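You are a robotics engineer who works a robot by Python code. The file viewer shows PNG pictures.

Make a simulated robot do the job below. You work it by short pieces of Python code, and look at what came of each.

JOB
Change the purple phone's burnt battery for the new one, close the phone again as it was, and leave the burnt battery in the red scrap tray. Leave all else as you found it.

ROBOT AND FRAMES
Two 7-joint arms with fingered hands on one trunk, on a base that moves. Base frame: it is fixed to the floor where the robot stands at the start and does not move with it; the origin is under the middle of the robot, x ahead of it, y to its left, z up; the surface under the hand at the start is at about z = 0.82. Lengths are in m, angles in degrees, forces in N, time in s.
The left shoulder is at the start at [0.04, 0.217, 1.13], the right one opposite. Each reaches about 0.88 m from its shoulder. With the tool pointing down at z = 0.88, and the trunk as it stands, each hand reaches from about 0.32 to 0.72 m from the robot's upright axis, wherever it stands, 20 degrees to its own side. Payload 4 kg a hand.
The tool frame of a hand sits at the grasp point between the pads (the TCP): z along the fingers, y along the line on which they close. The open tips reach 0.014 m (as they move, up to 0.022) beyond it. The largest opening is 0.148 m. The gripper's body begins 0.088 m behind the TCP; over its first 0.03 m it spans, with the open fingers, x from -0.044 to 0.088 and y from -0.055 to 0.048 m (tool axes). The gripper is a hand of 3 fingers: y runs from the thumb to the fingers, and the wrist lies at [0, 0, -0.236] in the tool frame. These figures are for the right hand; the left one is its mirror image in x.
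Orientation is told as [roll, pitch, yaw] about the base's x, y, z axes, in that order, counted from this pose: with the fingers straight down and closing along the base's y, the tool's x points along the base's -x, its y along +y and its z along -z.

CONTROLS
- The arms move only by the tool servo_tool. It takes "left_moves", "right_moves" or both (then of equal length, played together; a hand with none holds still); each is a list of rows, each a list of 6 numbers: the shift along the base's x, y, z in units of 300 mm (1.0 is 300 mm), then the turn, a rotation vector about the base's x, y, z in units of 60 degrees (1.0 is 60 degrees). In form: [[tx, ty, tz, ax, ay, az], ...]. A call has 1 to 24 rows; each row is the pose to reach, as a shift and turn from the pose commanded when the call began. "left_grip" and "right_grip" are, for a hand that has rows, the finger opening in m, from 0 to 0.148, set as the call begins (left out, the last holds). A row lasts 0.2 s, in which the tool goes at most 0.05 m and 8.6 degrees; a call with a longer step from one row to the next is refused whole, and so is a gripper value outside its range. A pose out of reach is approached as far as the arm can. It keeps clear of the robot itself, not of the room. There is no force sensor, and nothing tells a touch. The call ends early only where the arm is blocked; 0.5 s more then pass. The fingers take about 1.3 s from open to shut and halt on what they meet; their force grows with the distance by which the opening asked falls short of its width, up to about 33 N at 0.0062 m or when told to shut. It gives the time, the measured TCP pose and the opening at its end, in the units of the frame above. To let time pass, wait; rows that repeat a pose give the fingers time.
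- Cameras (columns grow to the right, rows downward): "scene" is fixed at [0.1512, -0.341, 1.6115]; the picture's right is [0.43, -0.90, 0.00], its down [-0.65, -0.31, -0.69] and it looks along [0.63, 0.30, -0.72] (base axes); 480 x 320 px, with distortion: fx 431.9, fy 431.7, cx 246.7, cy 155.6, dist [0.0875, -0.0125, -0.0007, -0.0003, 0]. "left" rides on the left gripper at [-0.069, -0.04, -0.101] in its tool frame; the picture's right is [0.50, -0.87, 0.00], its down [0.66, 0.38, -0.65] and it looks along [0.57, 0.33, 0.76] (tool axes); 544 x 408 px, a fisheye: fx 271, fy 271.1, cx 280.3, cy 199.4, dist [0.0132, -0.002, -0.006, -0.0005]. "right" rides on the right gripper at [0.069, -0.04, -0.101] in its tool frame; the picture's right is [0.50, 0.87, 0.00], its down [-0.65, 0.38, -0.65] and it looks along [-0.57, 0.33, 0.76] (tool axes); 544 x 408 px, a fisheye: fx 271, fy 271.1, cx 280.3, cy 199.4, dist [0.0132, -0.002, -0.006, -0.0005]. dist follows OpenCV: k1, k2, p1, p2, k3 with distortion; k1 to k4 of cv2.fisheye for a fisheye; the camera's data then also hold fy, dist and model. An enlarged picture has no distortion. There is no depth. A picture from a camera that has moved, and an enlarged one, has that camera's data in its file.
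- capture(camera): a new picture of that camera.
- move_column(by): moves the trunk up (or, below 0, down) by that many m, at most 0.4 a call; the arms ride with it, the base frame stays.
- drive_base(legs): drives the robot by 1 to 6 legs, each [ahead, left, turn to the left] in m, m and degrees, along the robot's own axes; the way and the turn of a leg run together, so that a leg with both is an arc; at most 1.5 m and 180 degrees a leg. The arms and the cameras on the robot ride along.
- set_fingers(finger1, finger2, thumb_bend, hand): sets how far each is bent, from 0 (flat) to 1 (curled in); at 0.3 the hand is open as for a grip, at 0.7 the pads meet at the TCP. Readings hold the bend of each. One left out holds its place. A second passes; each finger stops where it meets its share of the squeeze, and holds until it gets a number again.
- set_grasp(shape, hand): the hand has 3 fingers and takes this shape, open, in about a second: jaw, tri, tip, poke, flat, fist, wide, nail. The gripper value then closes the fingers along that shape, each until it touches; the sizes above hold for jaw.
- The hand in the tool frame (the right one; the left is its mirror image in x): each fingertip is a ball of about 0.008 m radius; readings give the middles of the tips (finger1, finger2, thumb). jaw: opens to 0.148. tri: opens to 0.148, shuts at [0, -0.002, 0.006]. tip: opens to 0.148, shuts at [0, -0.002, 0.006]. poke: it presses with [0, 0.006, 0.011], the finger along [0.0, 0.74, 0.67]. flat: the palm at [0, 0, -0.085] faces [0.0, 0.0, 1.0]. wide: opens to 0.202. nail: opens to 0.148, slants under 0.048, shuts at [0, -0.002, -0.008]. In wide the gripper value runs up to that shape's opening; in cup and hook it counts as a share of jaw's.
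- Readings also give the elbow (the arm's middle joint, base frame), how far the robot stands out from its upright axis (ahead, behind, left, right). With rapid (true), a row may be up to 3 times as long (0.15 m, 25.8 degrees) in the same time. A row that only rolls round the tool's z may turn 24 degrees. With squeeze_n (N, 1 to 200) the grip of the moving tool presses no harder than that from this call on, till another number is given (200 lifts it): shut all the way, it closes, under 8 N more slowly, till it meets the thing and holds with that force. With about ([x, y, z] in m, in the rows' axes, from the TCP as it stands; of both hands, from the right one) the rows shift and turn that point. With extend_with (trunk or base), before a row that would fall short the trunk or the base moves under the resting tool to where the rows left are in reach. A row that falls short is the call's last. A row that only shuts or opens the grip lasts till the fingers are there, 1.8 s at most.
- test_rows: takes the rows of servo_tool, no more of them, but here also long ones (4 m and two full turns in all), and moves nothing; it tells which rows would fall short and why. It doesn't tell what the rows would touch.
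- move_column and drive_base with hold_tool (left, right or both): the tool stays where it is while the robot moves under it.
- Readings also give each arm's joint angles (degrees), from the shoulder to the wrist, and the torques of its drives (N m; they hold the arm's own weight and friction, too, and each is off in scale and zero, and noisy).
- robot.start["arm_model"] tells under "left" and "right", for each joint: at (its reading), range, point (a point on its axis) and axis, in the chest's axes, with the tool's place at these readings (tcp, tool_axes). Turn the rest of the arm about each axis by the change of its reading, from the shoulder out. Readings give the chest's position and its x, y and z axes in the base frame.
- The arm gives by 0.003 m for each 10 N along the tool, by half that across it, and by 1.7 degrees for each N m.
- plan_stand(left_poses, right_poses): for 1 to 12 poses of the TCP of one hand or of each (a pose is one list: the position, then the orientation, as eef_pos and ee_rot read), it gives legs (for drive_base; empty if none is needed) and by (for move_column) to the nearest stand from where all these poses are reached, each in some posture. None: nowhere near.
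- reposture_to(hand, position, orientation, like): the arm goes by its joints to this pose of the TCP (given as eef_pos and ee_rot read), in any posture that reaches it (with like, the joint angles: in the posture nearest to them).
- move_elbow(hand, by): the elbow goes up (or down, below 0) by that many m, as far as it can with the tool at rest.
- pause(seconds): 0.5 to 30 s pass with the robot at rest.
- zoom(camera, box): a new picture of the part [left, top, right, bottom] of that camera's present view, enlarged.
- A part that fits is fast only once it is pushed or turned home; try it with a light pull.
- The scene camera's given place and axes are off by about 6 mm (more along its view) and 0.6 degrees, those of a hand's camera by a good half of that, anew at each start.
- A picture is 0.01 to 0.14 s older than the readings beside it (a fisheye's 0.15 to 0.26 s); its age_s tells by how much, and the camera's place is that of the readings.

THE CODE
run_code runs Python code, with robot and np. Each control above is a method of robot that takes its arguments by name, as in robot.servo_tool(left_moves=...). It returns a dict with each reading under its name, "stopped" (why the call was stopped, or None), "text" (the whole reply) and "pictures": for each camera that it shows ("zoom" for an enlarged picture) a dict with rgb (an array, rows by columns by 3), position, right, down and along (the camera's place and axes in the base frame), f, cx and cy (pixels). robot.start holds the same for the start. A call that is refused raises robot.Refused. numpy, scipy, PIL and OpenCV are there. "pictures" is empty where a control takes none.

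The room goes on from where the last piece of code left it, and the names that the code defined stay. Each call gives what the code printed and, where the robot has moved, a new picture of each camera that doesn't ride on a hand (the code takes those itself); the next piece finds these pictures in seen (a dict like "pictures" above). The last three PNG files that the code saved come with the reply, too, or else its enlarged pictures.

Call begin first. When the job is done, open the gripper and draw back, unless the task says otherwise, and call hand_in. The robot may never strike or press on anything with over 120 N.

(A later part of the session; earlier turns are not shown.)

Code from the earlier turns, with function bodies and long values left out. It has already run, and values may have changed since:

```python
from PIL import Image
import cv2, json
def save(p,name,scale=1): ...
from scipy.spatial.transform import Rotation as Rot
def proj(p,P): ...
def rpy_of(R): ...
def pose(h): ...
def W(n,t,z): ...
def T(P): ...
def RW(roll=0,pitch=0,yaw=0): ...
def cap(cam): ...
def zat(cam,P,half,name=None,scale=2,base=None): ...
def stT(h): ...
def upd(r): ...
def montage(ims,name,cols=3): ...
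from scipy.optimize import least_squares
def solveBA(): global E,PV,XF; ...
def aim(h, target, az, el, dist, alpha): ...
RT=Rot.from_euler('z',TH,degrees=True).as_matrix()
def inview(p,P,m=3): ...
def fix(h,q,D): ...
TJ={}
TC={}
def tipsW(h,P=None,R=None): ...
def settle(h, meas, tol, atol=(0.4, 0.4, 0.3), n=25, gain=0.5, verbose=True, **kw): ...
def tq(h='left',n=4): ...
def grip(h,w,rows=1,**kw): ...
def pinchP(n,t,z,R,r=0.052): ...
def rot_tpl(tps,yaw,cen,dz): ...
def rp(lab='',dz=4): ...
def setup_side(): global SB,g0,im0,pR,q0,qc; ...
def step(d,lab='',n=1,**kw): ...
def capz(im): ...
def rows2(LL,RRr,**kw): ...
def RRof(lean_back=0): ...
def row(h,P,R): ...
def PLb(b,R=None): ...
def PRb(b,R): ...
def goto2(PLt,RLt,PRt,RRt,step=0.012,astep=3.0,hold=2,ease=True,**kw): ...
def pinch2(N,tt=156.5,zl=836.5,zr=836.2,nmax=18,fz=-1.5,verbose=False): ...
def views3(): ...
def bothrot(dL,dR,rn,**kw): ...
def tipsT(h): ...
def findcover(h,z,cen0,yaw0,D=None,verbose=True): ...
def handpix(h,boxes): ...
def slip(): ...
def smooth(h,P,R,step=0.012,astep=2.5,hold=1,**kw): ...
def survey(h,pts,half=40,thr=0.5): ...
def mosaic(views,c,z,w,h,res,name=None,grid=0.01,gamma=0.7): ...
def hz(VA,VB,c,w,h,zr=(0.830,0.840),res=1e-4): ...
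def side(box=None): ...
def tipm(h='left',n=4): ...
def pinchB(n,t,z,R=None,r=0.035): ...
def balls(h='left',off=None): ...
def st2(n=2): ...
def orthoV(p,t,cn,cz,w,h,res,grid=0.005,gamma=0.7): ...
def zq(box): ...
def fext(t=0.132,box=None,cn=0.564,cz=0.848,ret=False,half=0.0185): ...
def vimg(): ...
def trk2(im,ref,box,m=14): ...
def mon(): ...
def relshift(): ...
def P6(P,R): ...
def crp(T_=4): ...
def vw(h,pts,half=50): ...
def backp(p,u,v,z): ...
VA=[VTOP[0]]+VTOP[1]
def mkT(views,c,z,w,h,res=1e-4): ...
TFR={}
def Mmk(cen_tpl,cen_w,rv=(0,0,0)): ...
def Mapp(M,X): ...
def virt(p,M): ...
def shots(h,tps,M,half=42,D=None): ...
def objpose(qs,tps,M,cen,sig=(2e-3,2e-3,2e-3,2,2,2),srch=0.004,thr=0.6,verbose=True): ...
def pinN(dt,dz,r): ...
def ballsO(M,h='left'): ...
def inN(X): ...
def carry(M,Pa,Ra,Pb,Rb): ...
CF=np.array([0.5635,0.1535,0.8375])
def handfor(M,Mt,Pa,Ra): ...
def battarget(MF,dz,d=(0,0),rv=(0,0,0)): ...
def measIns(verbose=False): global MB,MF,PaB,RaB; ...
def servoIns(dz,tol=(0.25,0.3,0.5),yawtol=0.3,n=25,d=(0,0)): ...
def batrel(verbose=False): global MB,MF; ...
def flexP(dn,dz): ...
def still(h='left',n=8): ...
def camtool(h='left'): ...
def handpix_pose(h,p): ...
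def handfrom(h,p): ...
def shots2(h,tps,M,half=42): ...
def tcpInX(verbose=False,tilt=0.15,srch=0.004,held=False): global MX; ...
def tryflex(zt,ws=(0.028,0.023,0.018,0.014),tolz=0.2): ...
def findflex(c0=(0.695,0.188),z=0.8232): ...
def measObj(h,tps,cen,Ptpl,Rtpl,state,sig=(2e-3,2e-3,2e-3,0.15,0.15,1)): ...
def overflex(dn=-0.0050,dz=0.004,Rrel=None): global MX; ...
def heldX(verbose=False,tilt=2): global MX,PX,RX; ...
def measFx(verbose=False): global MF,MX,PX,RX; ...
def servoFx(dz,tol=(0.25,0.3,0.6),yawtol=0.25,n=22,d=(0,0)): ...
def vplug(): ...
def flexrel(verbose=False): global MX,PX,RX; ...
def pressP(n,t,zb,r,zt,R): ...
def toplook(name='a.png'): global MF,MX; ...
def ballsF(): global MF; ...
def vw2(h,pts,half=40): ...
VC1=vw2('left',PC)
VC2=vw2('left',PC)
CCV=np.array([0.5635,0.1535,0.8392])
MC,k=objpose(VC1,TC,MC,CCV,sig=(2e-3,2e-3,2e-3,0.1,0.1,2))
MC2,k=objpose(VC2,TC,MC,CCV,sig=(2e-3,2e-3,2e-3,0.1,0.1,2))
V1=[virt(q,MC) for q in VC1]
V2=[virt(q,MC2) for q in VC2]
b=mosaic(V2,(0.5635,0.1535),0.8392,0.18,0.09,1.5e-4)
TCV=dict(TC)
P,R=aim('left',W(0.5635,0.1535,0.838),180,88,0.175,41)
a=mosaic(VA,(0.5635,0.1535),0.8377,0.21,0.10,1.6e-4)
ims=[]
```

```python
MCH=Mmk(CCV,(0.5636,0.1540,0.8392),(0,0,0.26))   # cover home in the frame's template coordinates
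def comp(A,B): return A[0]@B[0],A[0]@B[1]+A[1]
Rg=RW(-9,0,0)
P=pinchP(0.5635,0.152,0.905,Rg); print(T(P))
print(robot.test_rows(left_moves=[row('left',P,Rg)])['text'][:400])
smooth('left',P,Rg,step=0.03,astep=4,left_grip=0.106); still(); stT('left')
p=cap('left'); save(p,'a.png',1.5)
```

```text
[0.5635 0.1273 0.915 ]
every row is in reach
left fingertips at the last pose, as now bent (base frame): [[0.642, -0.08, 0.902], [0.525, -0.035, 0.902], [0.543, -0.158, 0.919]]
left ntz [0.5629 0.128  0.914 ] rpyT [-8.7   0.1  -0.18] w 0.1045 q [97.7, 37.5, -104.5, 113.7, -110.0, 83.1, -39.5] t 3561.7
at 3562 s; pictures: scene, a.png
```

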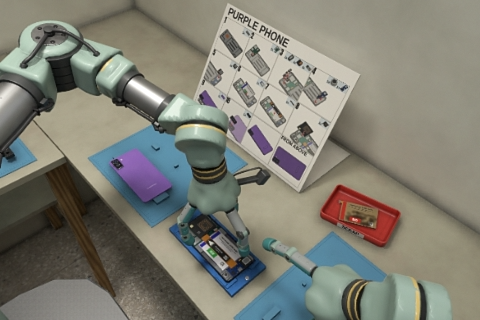

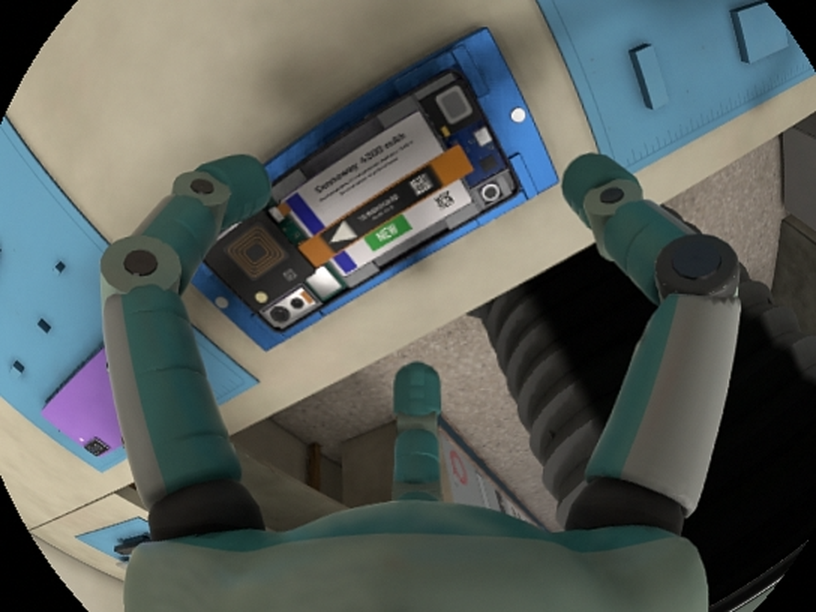

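```python
def inv(A): return A[0].T,-A[0].T@A[1]
def desc(M,c): return (Mapp(M,c)*1000).round(2),Rot.from_matrix(M[0]).as_rotvec(degrees=True).round(2)
CJ=np.array([0.5635,0.1535,0.8315]); MI=(np.eye(3),np.zeros(3))
def framejig(h='left'):
    p=cap(h); Xs=[W(*v['c']) for v in TJ.values()]+[W(0.56,0.21,0.838),W(0.577,0.205,0.838),W(0.58,0.087,0.838),W(0.54,0.087,0.838)]
    qs=[fix(h,dict(zat(h,X,40,base=p),position=p['position']),np.zeros(6)) for X in Xs if inview(p,X,8)]
    MJ,k=objpose(qs,TJ,MI,CJ,sig=(2e-3,2e-3,2e-3,0.05,0.05,0.5))
    Mf,k2=objpose(qs,TFR,comp(MJ,Mmk(CF,(0.564,0.1526,0.8375),(0,0,-0.2))),CF,sig=(2e-3,2e-3,1e-4,0.05,0.05,0.6))
    Mr=comp(inv(MJ),Mf); print('frame in jig',*desc(Mr,CF),'cover home',*desc(comp(Mr,MCH),CCV)); return Mr,qs,MJ
out=[]
for i in range(2):
    Mr,qs,MJ=framejig(); out.append(Mr); upd(robot.pause(seconds=0.5))
a=mosaic([virt(q,MJ) for q in qs],(0.5635,0.1535),0.8377,0.21,0.10,1.6e-4); Image.fromarray(a).save('a.png')
```

```text
obj [('SL', 0.75), ('SR', 0.78)] rms 0.001 cen [564.85 153.33 830.87] rv [-0.   0.  -0.2]
  obj [('cqr', 0.99), ('coil', 0.99), ('spk', 0.99), ('gold', 0.95), ('motor', 0.93), ('chip', 0.76), ('lens1', 0.93), ('dot', 0.99)] rms 0.023 cen [565.1  153.4  836.77] rv [-0.01 -0.01 -0.39]
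frame in jig [563.75 153.56 837.4 ] [-0.   -0.01 -0.19] cover home [563.85 154.06 839.1 ] [-0.   -0.01  0.07]
  obj [('SL', 0.76), ('SR', 0.78)] rms 0.001 cen [564.84 153.33 830.87] rv [-0.   0.  -0.2]
  obj [('cqr', 0.99), ('coil', 0.98), ('spk', 0.99), ('gold', 0.95), ('motor', 0.93), ('chip', 0.75), ('lens1', 0.94), ('dot', 0.99)] rms 0.024 cen [565.1  153.39 836.77] rv [-0.01 -0.01 -0.41]
frame in jig [563.76 153.56 837.4 ] [-0.01 -0.01 -0.21] cover home [563.87 154.06 839.1 ] [-0.01 -0.01  0.05]
at 3563 s; pictures: scene, a.png
```

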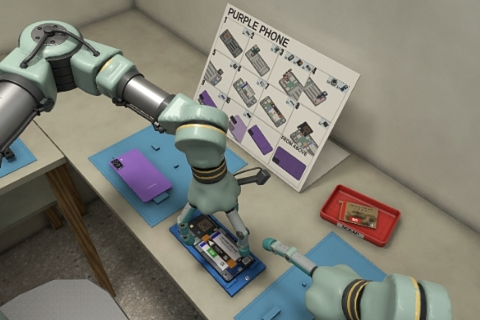

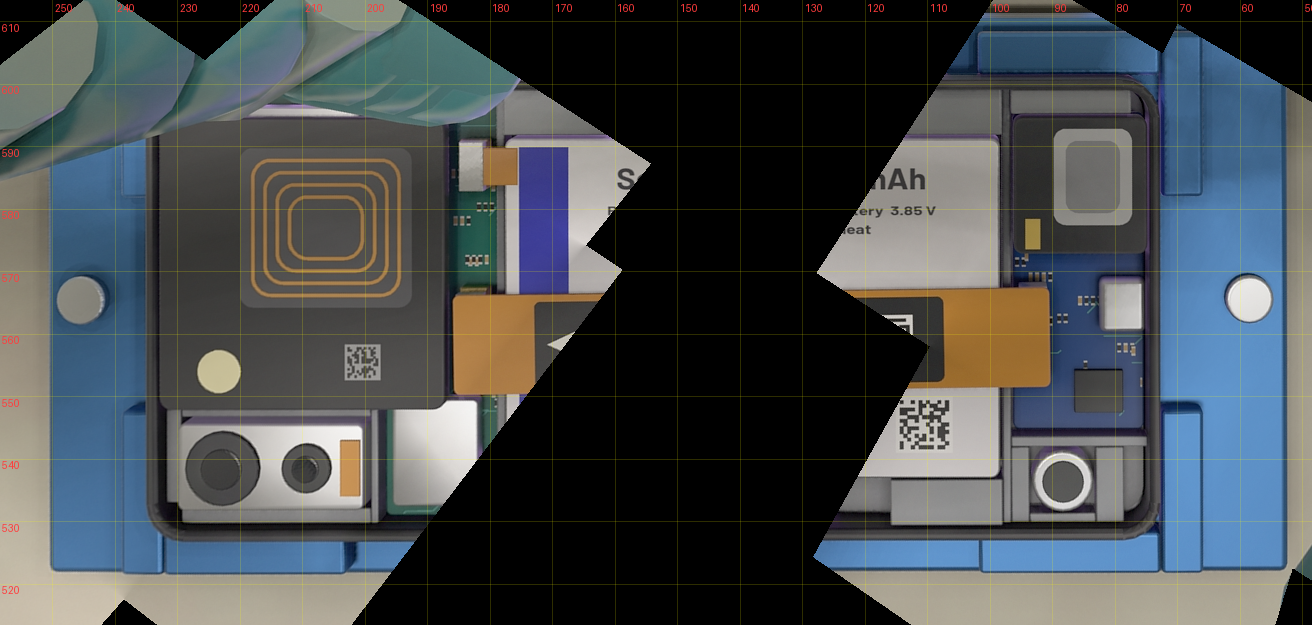

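```python
MFJ=out[0]
P=pinchP(0.5645,0.152,0.848,Rg)
smooth('left',P,Rg,step=0.012); still(); stT('left'); print(balls().round(1))
p=cap('left'); save(p,'a.png',1.5)
Xs=[W(0.5635,0.25,0.8315),W(0.5635,0.057,0.8315),W(0.59,0.065,0.8315),W(0.535,0.065,0.8315),W(0.535,0.24,0.8315),W(0.56,0.21,0.838),W(0.58,0.087,0.838),W(0.54,0.087,0.838),W(0.603,0.095,0.834),W(0.56,0.13,0.838)]
qs=[fix('left',dict(zat('left',X,42,base=p),position=p['position']),np.zeros(6)) for X in Xs if inview(p,X,8)]
Mf,k2=objpose(qs,TFR,Mmk(CF,(0.5645,0.1532,0.8372),(0,0,-0.3)),CF,sig=(2e-3,2e-3,2e-3,0.1,0.1,0.6))
MJ=comp(Mf,inv(MFJ)); VJ=[virt(q,MJ) for q in qs]
a=mosaic(VJ,(0.5635,0.1535),0.8315,0.22,0.11,1.7e-4); Image.fromarray(a).save('b.png')
MJ2,k=objpose(qs,TJ,MJ,CJ,sig=(2e-3,2e-3,2e-3,0.05,0.05,0.5)); print(desc(MJ,CJ))
```

```text
left ntz [0.5642 0.1266 0.8594] rpyT [-9.   -0.2  -0.08] w 0.1045 q [92.8, 36.3, -108.6, 112.0, -113.7, 76.1, -36.4] t 3565.8
[[617.4 155.2 848.9]
 [511.5 155.5 848.9]
 [564.1  65.3 863.4]]
  obj [('cqr', 0.98), ('coil', 0.98), ('spk', 0.99), ('gold', 0.94), ('motor', 0.88), ('chip', 0.72), ('lens1', 0.84), ('dot', 0.99)] rms 0.024 cen [563.71 153.13 836.15] rv [-0.03 -0.   -0.31]
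  obj [('SR', 0.82)] rms 0.000 cen [563.55 153.17 830.17] rv [-0.03  0.01 -0.11]
(array([563.46, 153.06, 830.25]), array([-0.03,  0.01, -0.12]))
at 3566 s; pictures: scene, a.png, b.png
```

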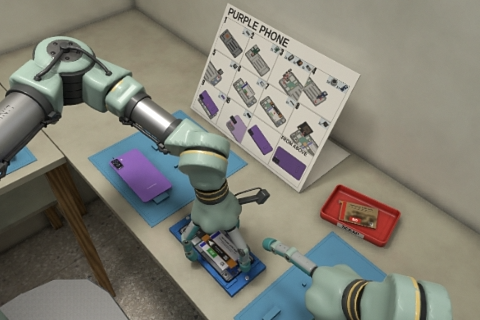

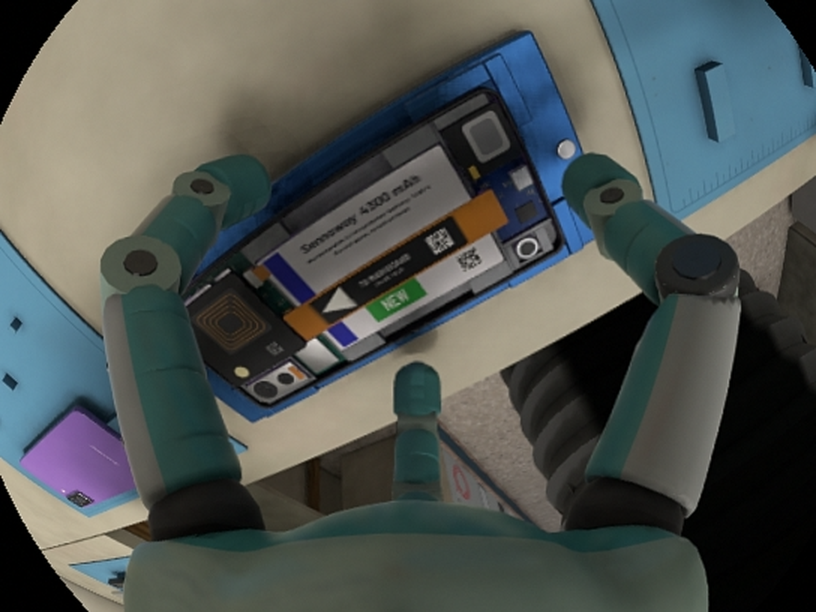

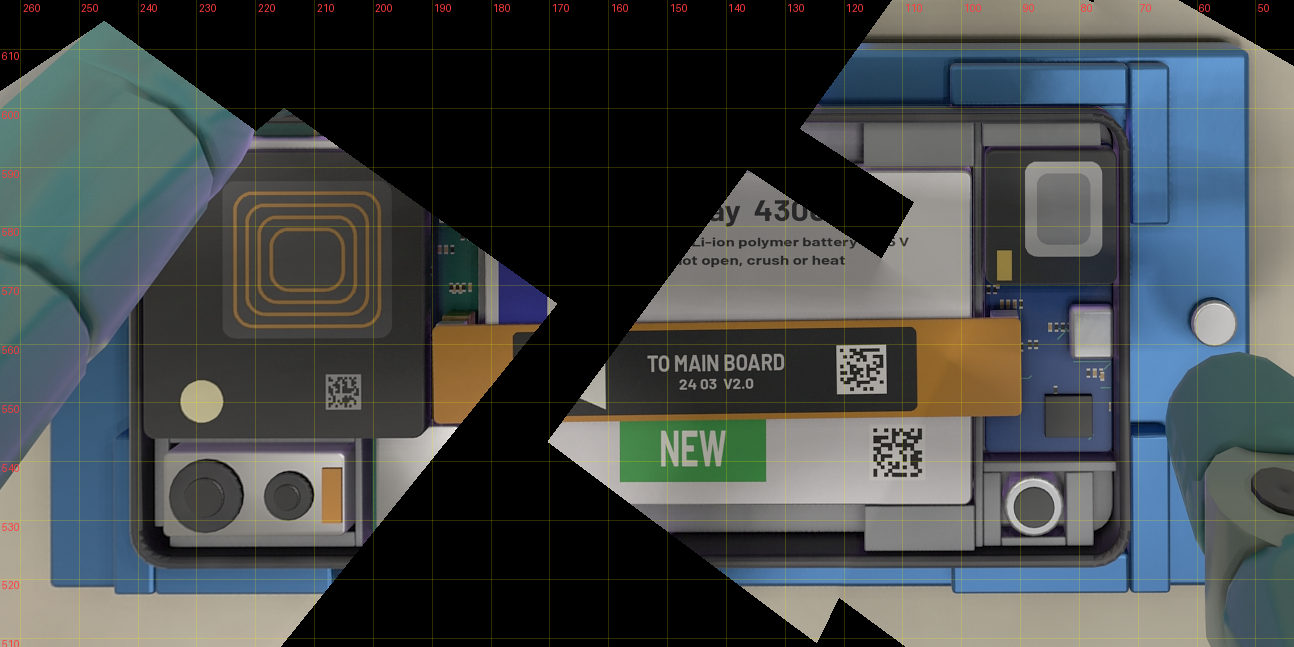

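```python
TJ2={'SR':mkT(VJ,(0.5635,0.0575),0.8315,0.009,0.009),'pc1':mkT(VJ,(0.6085,0.0520),0.830,0.008,0.008),'pc2':mkT(VJ,(0.5185,0.2555),0.830,0.007,0.007),'blk':mkT(VJ,(0.6085,0.1020),0.8337,0.007,0.005),'blk2':mkT(VJ,(0.606,0.068),0.8337,0.012,0.008),'blk3':mkT(VJ,(0.5815,0.066),0.8337,0.005,0.006)}
montage([cv2.resize(v['rgb'],None,fx=2,fy=2) for v in TJ2.values()],'b.png',3)
PPLACE,RPLACE=pose('left')
smooth('left',pinchP(0.5645,0.152,0.885,Rg),Rg,step=0.015)
Rc=RW(-9,0,-1.42)
smooth('left',pinchP(0.5563,0.4272,0.880,Rc),Rc,step=0.03); still()
smooth('left',pinchP(0.5563,0.4272,0.852,Rc),Rc,step=0.012); still(); stT('left'); print(balls().round(1))
MC=Mmk(CCV,(0.5563,0.4287,0.8353),(0,0,-1.42))
qs,P,R=shots2('left',TCV,MC); MC,k=objpose(qs,TCV,MC,CCV,sig=(2e-3,2e-3,2e-3,0.15,0.15,1))
print(np.array([MC[0].T@(T(x)-MC[1])-CCV for x in tipsW('left',P,R)]).round(4)*1000)
save(cap('left'),'a.png',1.5)
```

```text
left ntz [0.5575 0.4021 0.8622] rpyT [-9.    0.3  -1.58] w 0.1045 q [100.4, 68.3, -117.2, 100.5, -103.7, 80.3, -86.4] t 3573.7
[[611.3 429.3 851.2]
 [505.4 432.4 852.1]
 [555.8 340.9 866.2]]
  obj [('flash', 0.94), ('logo', 0.91), ('big', 0.99), ('small', 0.98)] rms 0.004 cen [556.93 429.13 834.84] rv [ 0.    0.02 -1.27]
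[[ 54.7   1.7  15.2]
 [-51.2   2.4  16. ]
 [  1.2 -87.9  30.3]]
at 3574 s; pictures: scene, b.png, a.png
```

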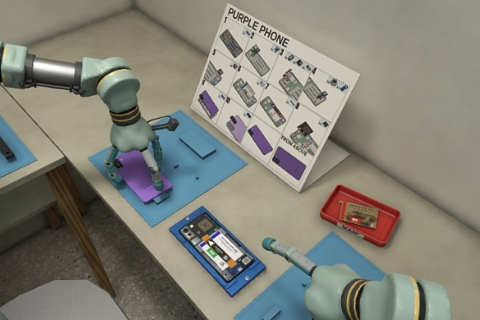

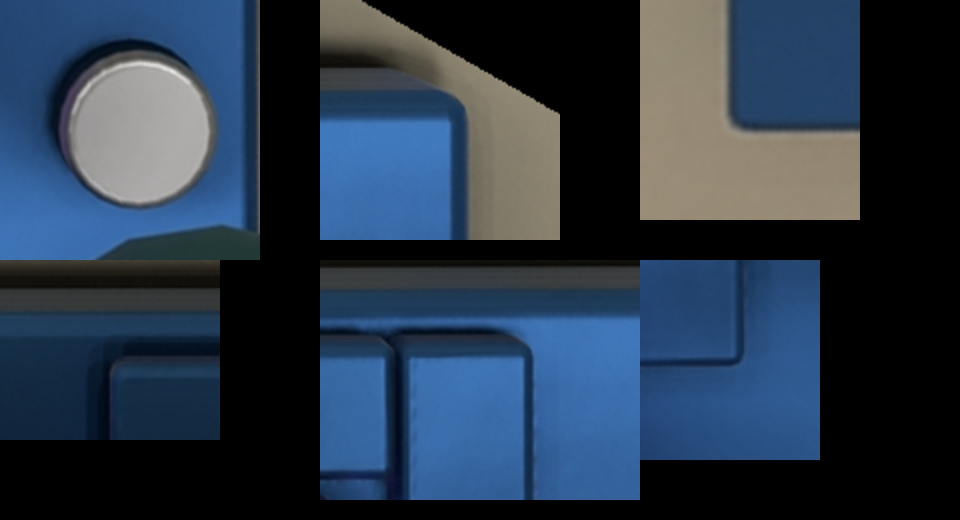

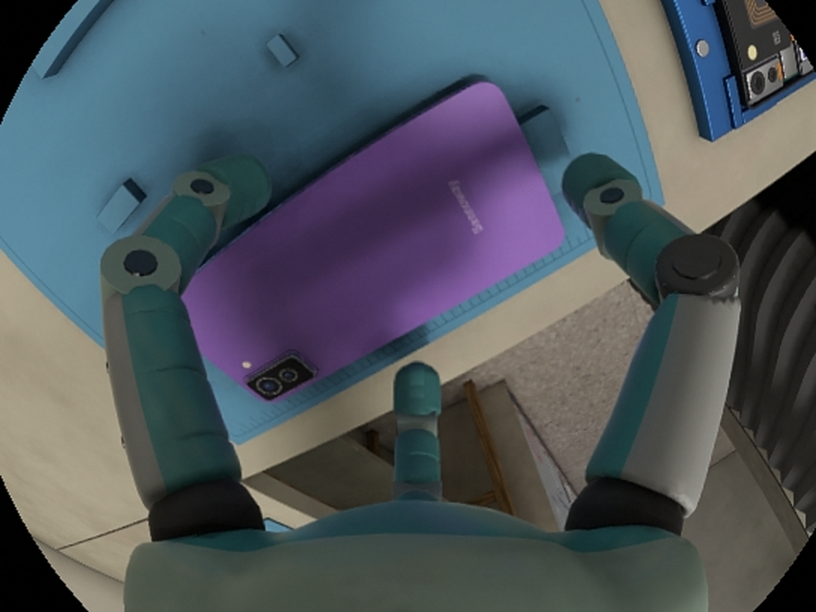

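```python
stC={'M':MC}
Rtp=RW(-9,0,0)
def Ptp(dz): return pinchP(0.5635+0.0008,0.1535-0.0015,0.8392+dz,Rtp)
t0=tq('left',3).mean(0)
ok,M=settle('left',measObj('left',TCV,CCV,Ptp(0.004),Rtp,stC),np.array([0.0006,0.0008,0.0008]),atol=(0.35,0.3,0.3),n=14)
def ballsC():
    Mg=Mmk(CCV,Mapp(stC['M'],CCV),(0,0,Rot.from_matrix(stC['M'][0]).as_rotvec(degrees=True)[2]))
    qs,P,R=shots2('left',TCV,Mg); M,k=objpose(qs,TCV,Mg,CCV,sig=(2e-3,2e-3,2e-3,0.15,0.15,1),verbose=False); stC['M']=M
    b=np.array([M[0].T@(T(x)-M[1])-CCV for x in tipsW('left',P,R)])*1000; print('balls vs cover',b.round(1).tolist(),k,desc(M,CCV)); return b
ballsC(); st2()
p=cap('left'); P,R=handfrom('left',p); ims=[]
for X in tipsW('left',P,R):
    q=zat('left',X,40,base=p); q=fix('left',dict(q,position=p['position']),np.zeros(6)); im=np.asarray(q['rgb']).copy(); uv=proj(q,X); rr=q['f']*0.008/np.linalg.norm(X-q['position'])
    im=((im/255.)**0.6*255).astype(np.uint8); cv2.circle(im,(int(uv[0]),int(uv[1])),int(rr),(255,255,0),1); ims.append(im)
montage(ims,'a.png',3)
```

```text
0 err [ -0.68   0.47 -12.22] [ 0.12 -0.24  0.3 ] 
3 err [ 0.19  0.5  -0.38] [-0.11  0.09 -0.26] OK
balls vs cover [[53.6, 2.2, 3.8], [-52.3, 1.9, 4.0], [1.0, -88.0, 18.3]] 4 (array([556.47, 429.45, 836.22]), array([-0.03,  0.02, -1.41]))
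f1 [609.4 431.3 838.5] f2 [503.6 433.5 838.9] th [554.7 342.4 852.9] w 104.5 F [-0.1  0.2 -0.5]
at 3585 s; pictures: scene, a.png
```

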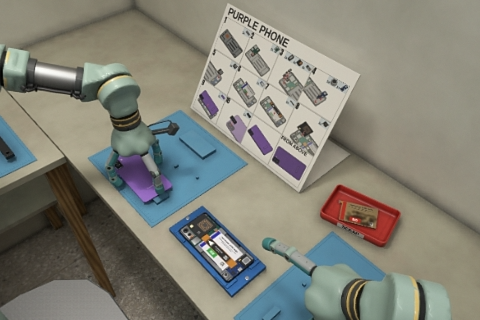

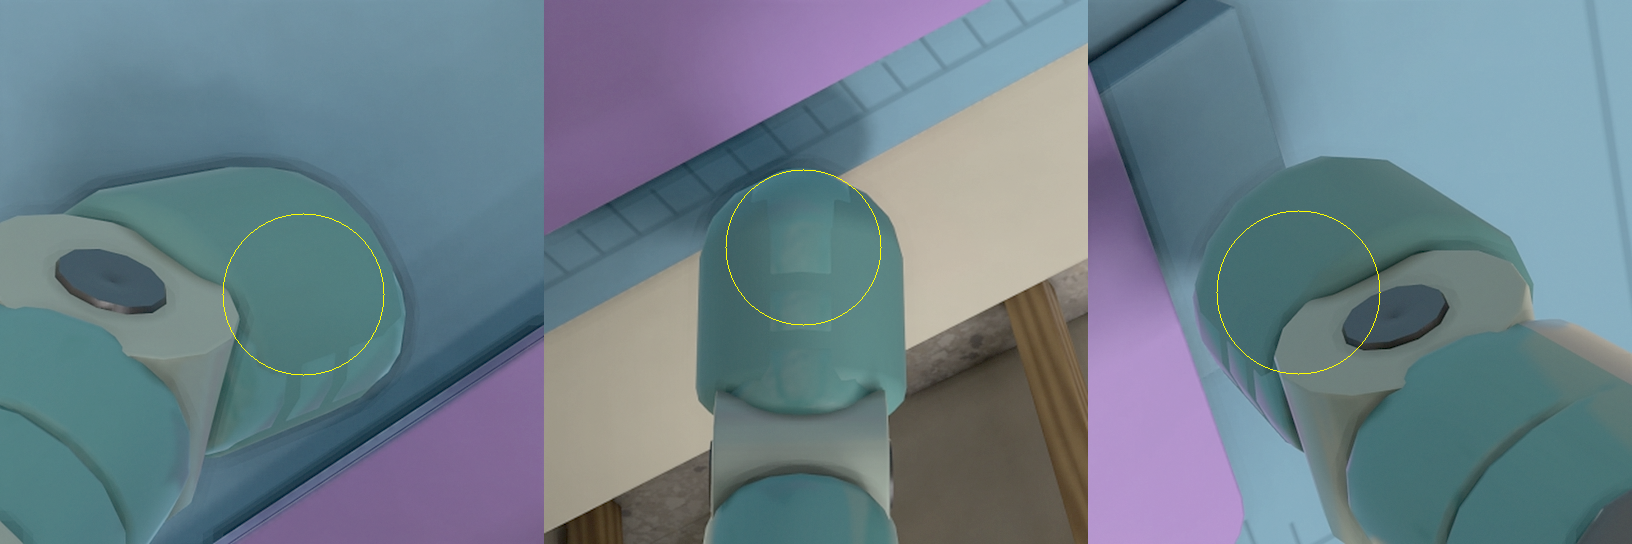

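```python
upd(robot.move_column(by=-0.0065)); still(); ballsC(); st2()
grip('left',0.097,2,squeeze_n=6); still(); b=ballsC(); st2()
```

```text
balls vs cover [[54.1, 2.2, -2.5], [-51.8, 1.9, -2.3], [1.4, -88.0, 11.9]] 4 (array([556.43, 428.03, 836.03]), array([-0.01,  0.02, -1.33]))
f1 [610.9 431.1 831.8] f2 [505.  433.3 832.2] th [556.1 342.2 846.2] w 104.5 F [-0.1  0.2 -0.3]
balls vs cover [[50.1, 0.6, -2.2], [-47.4, 0.1, -2.7], [-0.1, -83.7, 10.5]] 4 (array([556.89, 427.58, 836.03]), array([-0.  ,  0.02, -1.21]))
f1 [607.3 429.3 832.2] f2 [509.8 430.8 831.8] th [555.4 346.1 844.8] w 97.0 F [-0.1  0.1  0.2]
at 3592 s; pictures: scene, 11022_zoom.png, 11023_zoom.png, 11024_zoom.png
```

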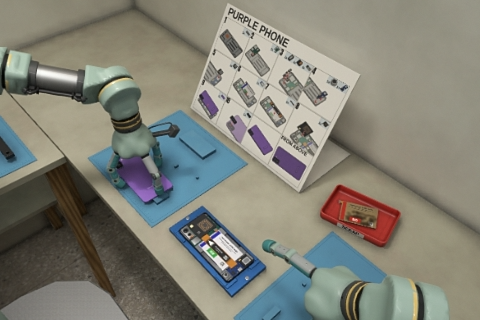

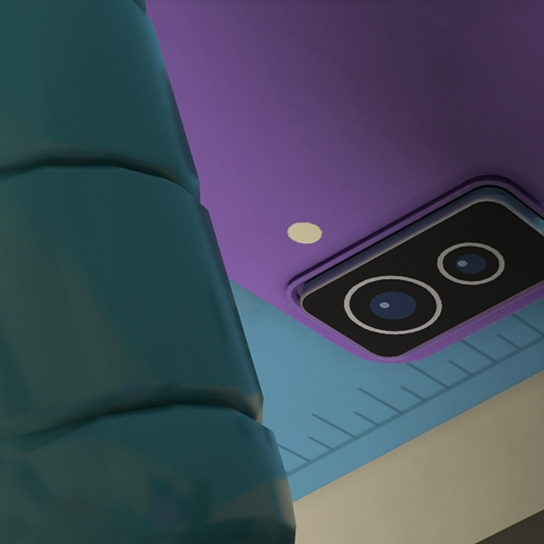

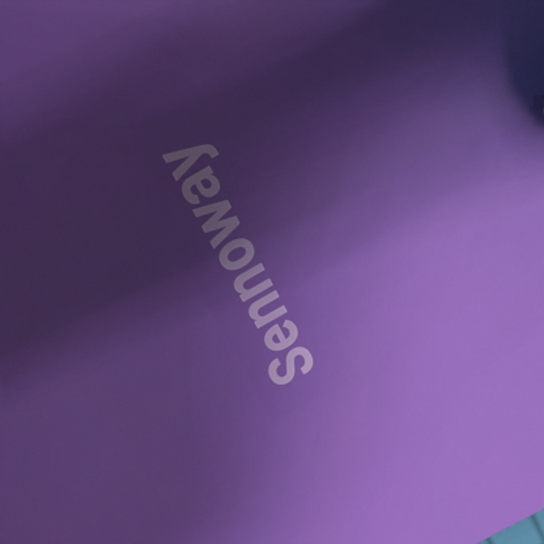

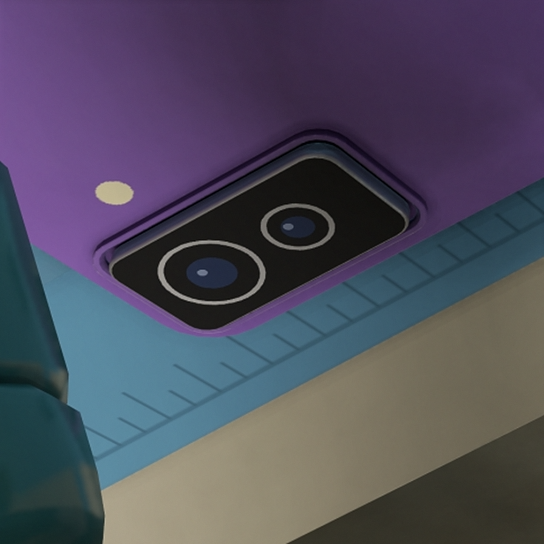

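```python
grip('left',0.092,2,squeeze_n=6); still(); b=ballsC(); st2()
grip('left',0.086,2,squeeze_n=6); still(); b=ballsC(); st2()
save(cap('left'),'a.png',1.5)
pr=cap('right'); q=zat('right',W(0.556,0.40,0.835),40,base=pr); Image.fromarray(np.asarray(q['rgb'])[::-1,::-1].copy()).save('b.png')
```

```text
balls vs cover [[47.7, -0.2, -2.1], [-46.9, -0.4, -2.3], [0.9, -79.7, 10.5]] 4 (array([557.06, 427.21, 836.02]), array([-0.01,  0.01, -1.46]))
f1 [605.  428.  832.3] f2 [510.5 430.2 832.1] th [556.3 349.7 844.9] w 91.8 F [-0.2  0.2  0. ]
balls vs cover [[45.7, -0.9, -2.5], [-44.2, -1.3, -1.7], [0.1, -76.1, 9.6]] 4 (array([556.96, 426.33, 836.02]), array([-0.01, -0.06, -0.74]))
f1 [602.7 426.4 832.4] f2 [512.9 428.6 832.6] th [556.5 352.4 844. ] w 86.5 F [-0.  -0.3  0. ]
at 3599 s; pictures: scene, a.png, b.png
```

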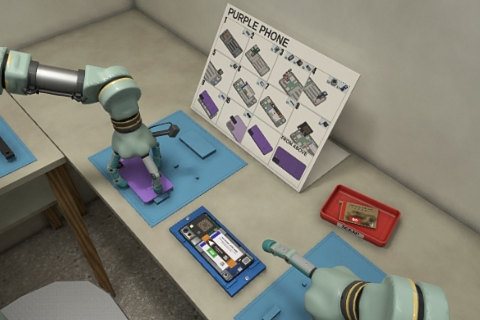

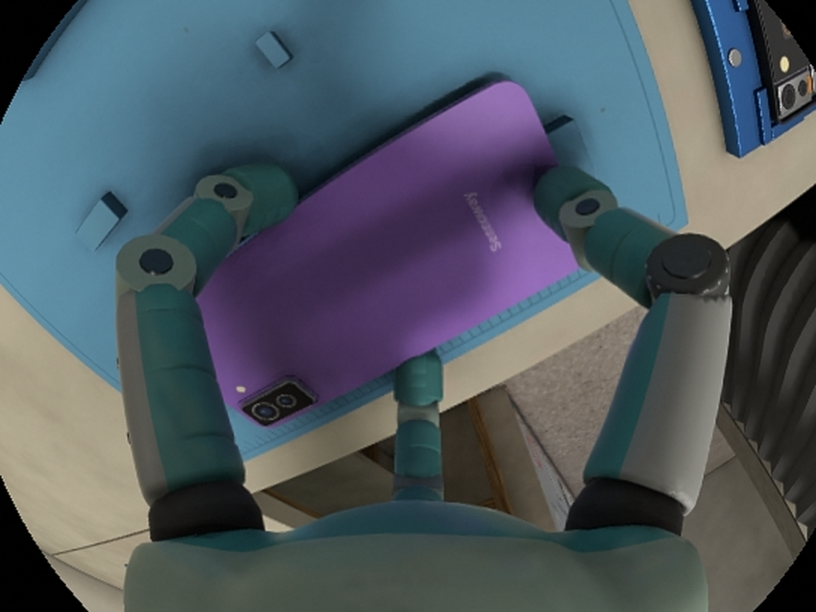

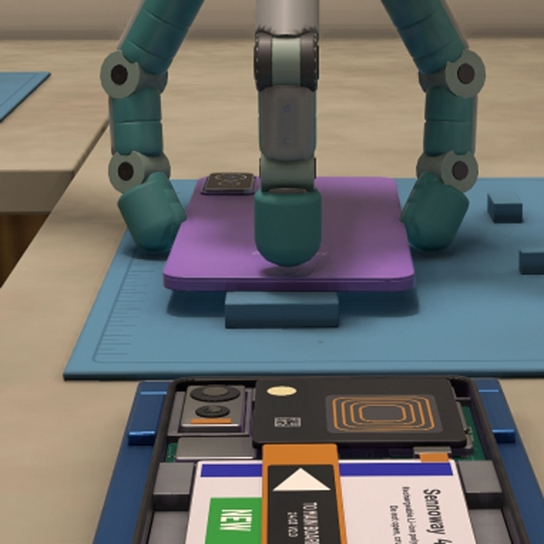

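```python
def coverC(verbose=True,sig=(2e-3,2e-3,2e-3,1.5,1.5,1)):
    # cover pose from the left camera, predicted by carrying the last one with the hand
    P1,R1=pose('left'); Mg=carry(stC['M'],stC['P'],stC['R'],P1,R1)
    qs,P,R=shots2('left',TCV,Mg); M,k=objpose(qs,TCV,Mg,CCV,sig=sig,verbose=False)
    stC.update(M=M,P=P,R=R)
    b=np.array([M[0].T@(T(x)-M[1])-CCV for x in tipsW('left',P,R)])*1000
    if verbose: print('balls vs cover',b.round(1).tolist(),k,*desc(M,CCV))
    return M,P,R
stC['P'],stC['R']=pose('left'); coverC()
ims=[]
for dz in (0.002,0.003,0.005):
    upd(robot.move_column(by=dz)); still(); coverC()
    q=zat('right',W(0.556,0.40,0.84),36); ims.append(np.asarray(q['rgb'])[::-1,::-1].copy())
st2(); montage(ims,'a.png',3)
```

```text
balls vs cover [[45.0, -0.8, -1.5], [-45.0, 0.9, -2.4], [-0.2, -75.5, 9.6]] 4 [557.38 425.67 835.91] [-0.09  0.52 -0.88]
balls vs cover [[43.7, -0.8, -1.8], [-44.6, -0.4, -1.6], [-0.3, -75.9, 8.6]] 4 [557.38 427.7  837.73] [-0.8   0.32 -0.73]
balls vs cover [[45.3, -0.6, -2.1], [-44.1, -0.2, -2.5], [0.4, -76.2, 7.2]] 4 [557.68 426.15 840.24] [-1.71  0.57 -1.34]
balls vs cover [[44.9, -0.5, -1.5], [-43.7, -0.7, -2.1], [1.5, -75.9, 7.4]] 4 [557.57 426.72 844.37] [-1.91 -0.08 -1.47]
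f1 [602.1 427.8 843.3] f2 [512.6 428.4 843.3] th [555.5 352.3 854.2] w 85.7 F [-0.2 -0.  -0.2]
at 3607 s; pictures: scene, a.png
```

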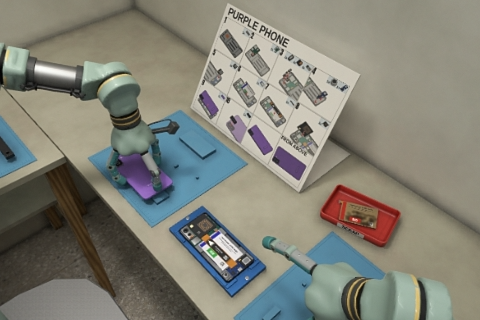

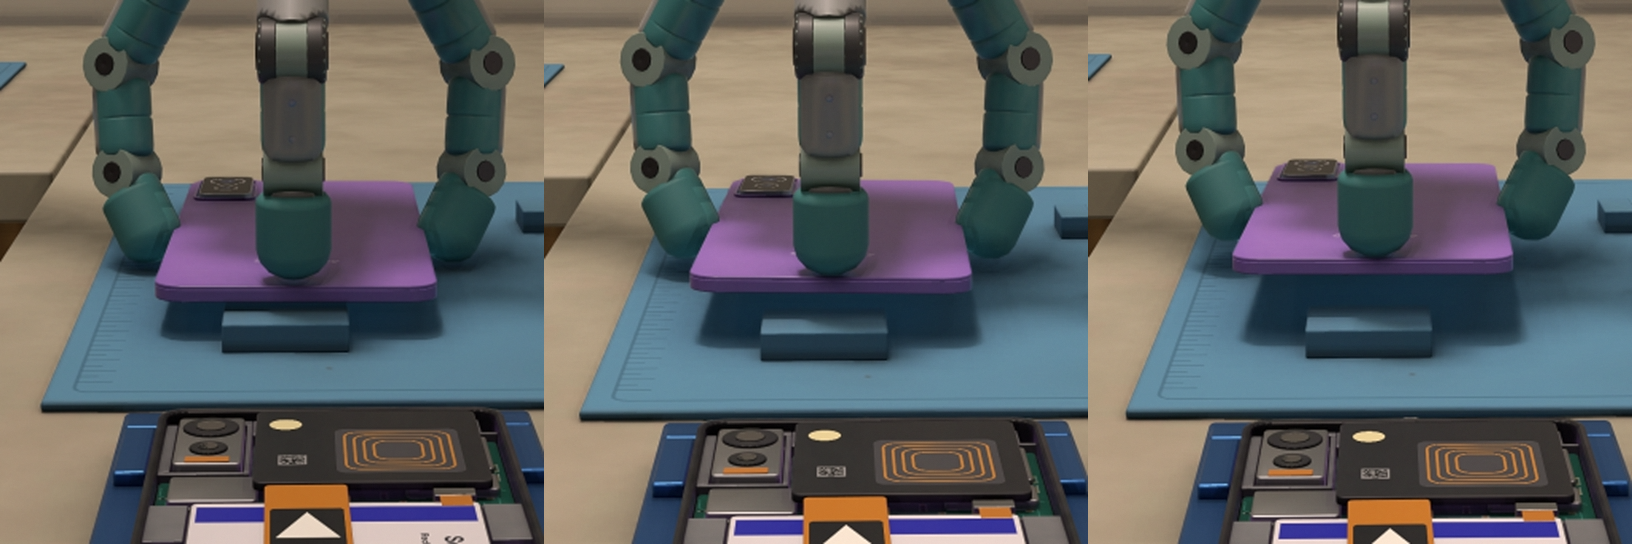

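```python
M,P,R=coverC()
Pn,Rn=pose('left')
def goM(Mt,step=0.012,astep=1.5):
    M,P,R=stC['M'],stC['P'],stC['R']; Pt,Rt=handfor(M,Mt,P,R); P1,R1=pose('left')
    smooth('left',P1+(Pt-P),Rt@R.T@R1,step=step,astep=astep); still()
c=Mapp(M,CCV)
rvM=Rot.from_matrix(M[0]).as_rotvec(degrees=True)
stC['M']=Mmk(CCV,c,(rvM[0],0.1,rvM[2]))
goM(Mmk(CCV,(c[0],c[1],0.860),(0,0,-0.8)),step=0.005); M,P,R=coverC()
c=Mapp(M,CCV); rvM=Rot.from_matrix(M[0]).as_rotvec(degrees=True); stC['M']=Mmk(CCV,c,(rvM[0],rvM[1]*0.3,rvM[2]))
goM(Mmk(CCV,(0.564,0.154,0.857),(0,0,0)),step=0.012); M,P,R=coverC(); stT('left'); stT('right')
save(cap('left'),'a.png',1.5)
q=zat('right',W(0.5635,0.10,0.845),62); Image.fromarray(np.asarray(q['rgb'])[::-1,::-1].copy()).resize((1088,1088),Image.LANCZOS).save('b.png')
```

```text
balls vs cover [[45.6, 0.4, -1.3], [-44.5, 0.1, -3.0], [-0.6, -76.0, 7.4]] 4 [558.4  426.99 845.2 ] [-1.32  0.35 -0.56]
balls vs cover [[44.3, -0.6, -2.2], [-43.6, -0.7, -3.1], [0.2, -76.0, 7.1]] 4 [557.4  427.45 860.11] [-0.73  0.24 -1.38]
balls vs cover [[44.5, -0.5, -1.7], [-43.6, -0.1, -2.5], [0.5, -76.0, 7.3]] 4 [565.02 155.38 857.03] [ 0.6  -0.65 -0.12]
left ntz [0.563  0.1311 0.8637] rpyT [-7.   -0.3  -0.08] w 0.0856 q [92.1, 35.8, -107.9, 111.9, -116.0, 79.2, -36.7] t 3619.1
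right ntz [ 0.5634 -0.0581  0.9568] rpyT [ 25.3  -36.    51.12] w 0.1476 q [68.0, 45.6, -68.3, 114.4, -103.3, 73.3, 71.9] t 3619.1
at 3619 s; pictures: scene, a.png, b.png
```

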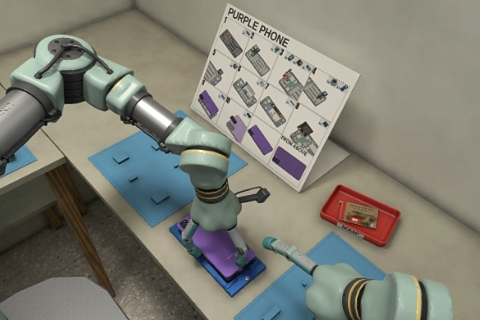

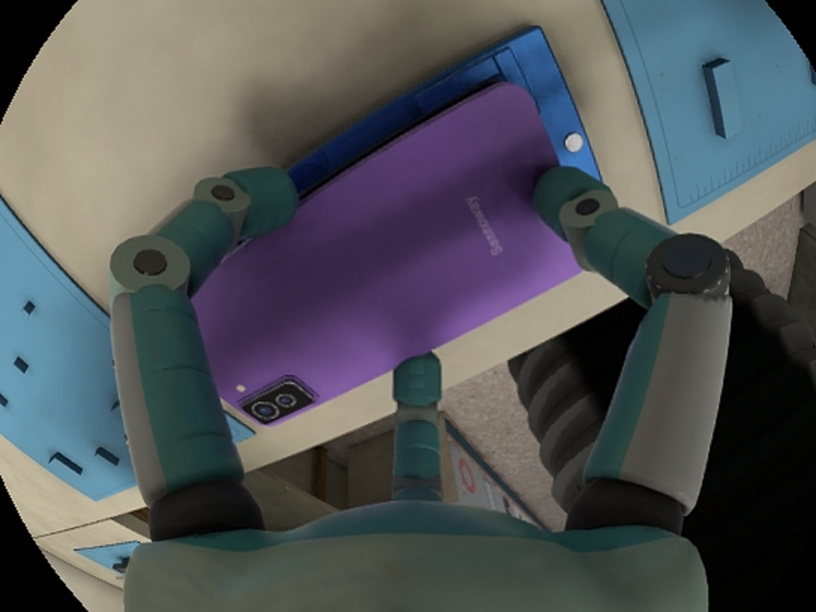

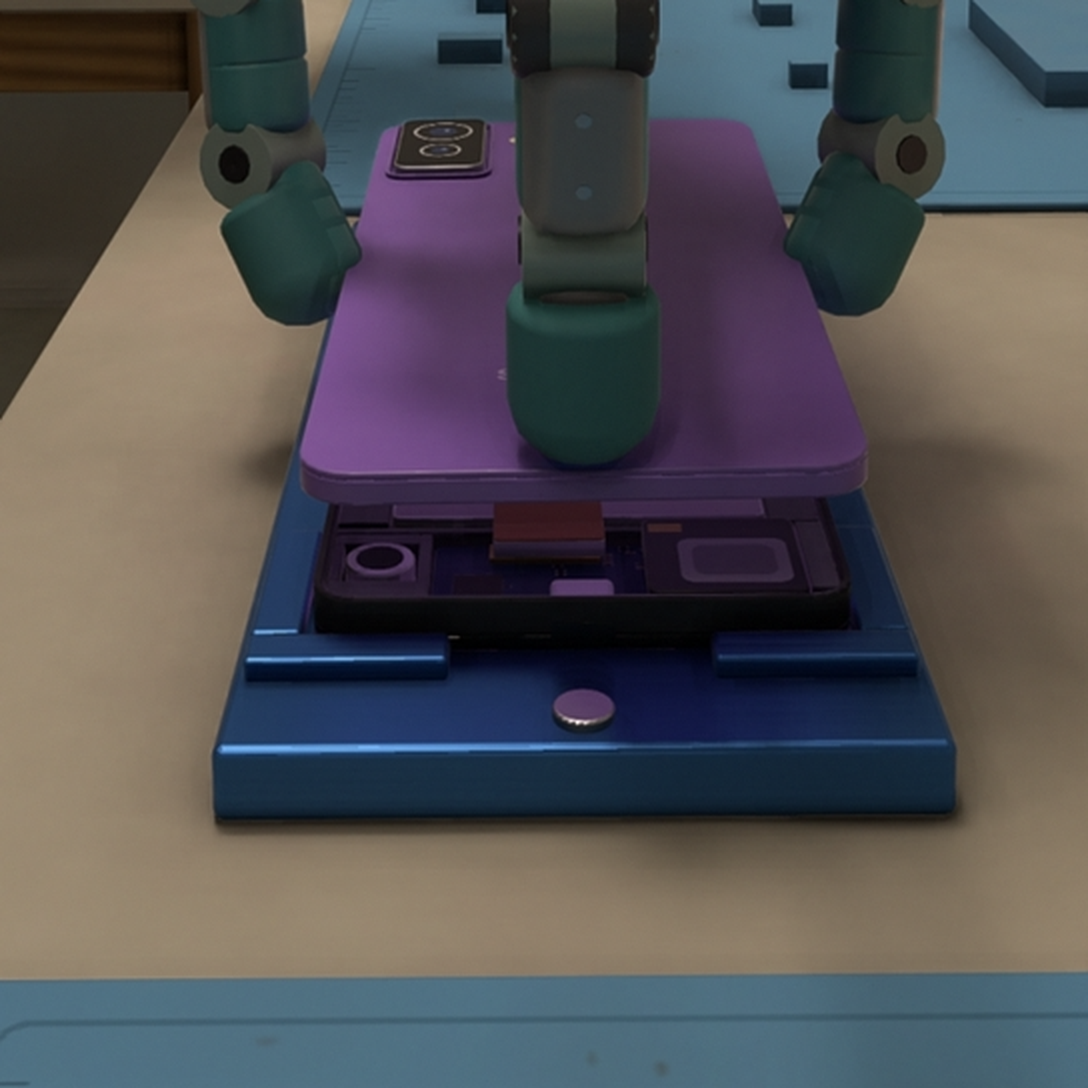

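```python
from scipy.ndimage import map_coordinates
def covpts():
    L=[]
    for t in list(np.arange(0.082,0.132,0.004))+list(np.arange(0.196,0.226,0.004)):
        L.append(((0.5251,t,0.8389),(0,1,0),(-1,0,0))); L.append(((0.6020,t,0.8389),(0,1,0),(1,0,0)))
    for n in list(np.arange(0.5815,0.594,0.003)): L.append(((n,0.2361,0.8390),(1,0,0),(0,1,0)))
    for n in np.arange(0.535,0.593,0.003): L.append(((n,0.0709,0.8345),(1,0,0),(0,0,-1)))
    return L
CP=covpts()
def edgefit(q,M0,draw=None):
    im=cv2.GaussianBlur(np.asarray(q['rgb']).astype(np.float32),(0,0),0.7); im=im**0.6
    ch=(im[...,0]+im[...,2])/2-im[...,1]+0.25*(im[...,0]-0*im[...,2])
    c0=Mapp(M0,CCV); x=np.zeros(6)
    def mk(x):
        dR=Rot.from_rotvec(x[3:],degrees=True).as_matrix(); return dR@M0[0],dR@(M0[1]-c0)+c0+x[:3]
    for it,sr in enumerate((12,5,2.5)):
        M=mk(x); ob=[]
        for X,d,o in CP:
            X=np.array(X); a=proj(q,W(*Mapp(M,X))); b=proj(q,W(*Mapp(M,X+np.array(d)*1e-3))); c=proj(q,W(*Mapp(M,X+np.array(o)*1e-3)))
            tv=(b-a)/np.linalg.norm(b-a); nv=np.array([-tv[1],tv[0]]); nv*=np.sign(nv@(c-a))
            s=np.arange(-sr-1,sr+1.01,0.25); pts=a+s[:,None,None]*nv+np.arange(-3,4)[None,:,None]*tv
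            pr=map_coordinates(ch,[pts[...,1],pts[...,0]],order=1,mode='nearest').mean(1)
            g=-(pr[4:]-pr[:-4]); k=g.argmax()
            if 0<k<len(g)-1:
                dd=0.5*(g[k-1]-g[k+1])/(g[k-1]-2*g[k]+g[k+1]-1e-9); ob.append((X,a+(s[k+2]+dd*0.25)*nv,nv))
        def f(x):
            M=mk(x); return np.array([(proj(q,W(*Mapp(M,X)))-uv)@nv/0.25 for X,uv,nv in ob]+list(x/np.array([2e-3]*3+[2]*3)))
        s_=least_squares(f,x,x_scale=[1e-3]*3+[1]*3,loss='cauchy',f_scale=(8,3,1.5)[it]); x=s_.x
    if draw:
        I=cv2.resize(((np.asarray(q['rgb'])/255.)**0.7*255).astype(np.uint8),None,fx=2,fy=2,interpolation=cv2.INTER_CUBIC)
        for (X,uv,nv),r in zip(ob,s_.fun): cv2.circle(I,(int(uv[0]*2+1),int(uv[1]*2+1)),2,(0,255,0) if abs(r)<2 else (255,0,0),-1)
        Image.fromarray(I[::-1,::-1].copy()).save(draw)
    return mk(x),float(np.median(np.abs(s_.fun[:-6]))*0.25)
def coverJ(draw=None,verbose=True):
    # cover pose in jig coordinates
    P1,R1=pose('left'); Mg=carry(stC['M'],stC['P'],stC['R'],P1,R1)
    pr=cap('right'); q=zat('right',W(*Mapp(Mg,(0.5635,0.115,0.836))),52,base=pr); q=fix('right',dict(q,position=pr['position']),np.zeros(6))
    Me,res=edgefit(q,Mg,draw); rv=Rot.from_matrix(Me[0]).as_rotvec(degrees=True)
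    Mg=Mmk(CCV,Mapp(Mg,CCV),(rv[0],rv[1],Rot.from_matrix(Mg[0]).as_rotvec(degrees=True)[2]))
    p=cap('left'); P,R=handfrom('left',p)
    Xs=[W(*Mapp(Mg,(0.543,0.218,0.84))),W(*Mapp(Mg,TC['logo']['c'])),W(0.575,0.06,0.8315),W(0.605,0.075,0.8315)]
    qs=[fix('left',dict(zat('left',X,45,base=p),position=p['position']),np.zeros(6)) for X in Xs]
    M,k=objpose(qs,TCV,Mg,CCV,sig=(2e-3,2e-3,2e-3,0.08,0.08,1),verbose=False)
    MJ,kj=objpose(qs,TJ2,stC.get('MJ',Mmk(CJ,(0.5642,0.1532,0.8308),(0,0,-0.12))),CJ,sig=(2e-3,2e-3,2e-3,0.03,0.03,0.05),verbose=verbose,thr=0.7)
    stC.update(M=M,P=P,R=R,q=q,qs=qs,MJnow=MJ)
    Mr=comp(inv(MJ),M)
    if verbose: print('right',*desc(Me,CCV),'res %.2f'%res,'| left',*desc(M,CCV),k,'| in jig',*desc(Mr,CCV),kj)
    return Mr
for i in range(3):
    Mr=coverJ('a.png'); upd(robot.pause(seconds=0.5))
```

```text
obj [('SR', 0.97), ('blk2', 0.98)] rms 0.016 cen [564.41 153.68 831.53] rv [-0.    0.   -0.08]
right [563.55 160.16 856.28] [-0.4  -0.34  0.09] res 0.15 | left [565.71 155.4  858.16] [-0.34 -0.37  0.39] 4 | in jig [564.8  155.22 858.13] [-0.34 -0.37  0.47] 2
  obj [('SR', 0.97), ('blk2', 0.98)] rms 0.018 cen [564.44 153.63 831.3 ] rv [-0.    0.   -0.08]
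right [563.88 160.37 856.11] [-0.46 -0.08  0.27] res 0.12 | left [566.09 155.48 857.98] [-0.4  -0.11  0.59] 4 | in jig [565.15 155.35 858.18] [-0.4  -0.11  0.66] 2
  obj [('SR', 0.97), ('blk2', 0.98)] rms 0.017 cen [564.44 153.62 831.31] rv [-0.    0.   -0.08]
right [563.86 160.45 855.85] [-0.68  0.22  0.4 ] res 0.11 | left [566.2  155.55 857.86] [-0.62  0.19  0.7 ] 4 | in jig [565.25 155.43 858.05] [-0.62  0.19  0.78] 2
at 3621 s; pictures: scene, a.png
```

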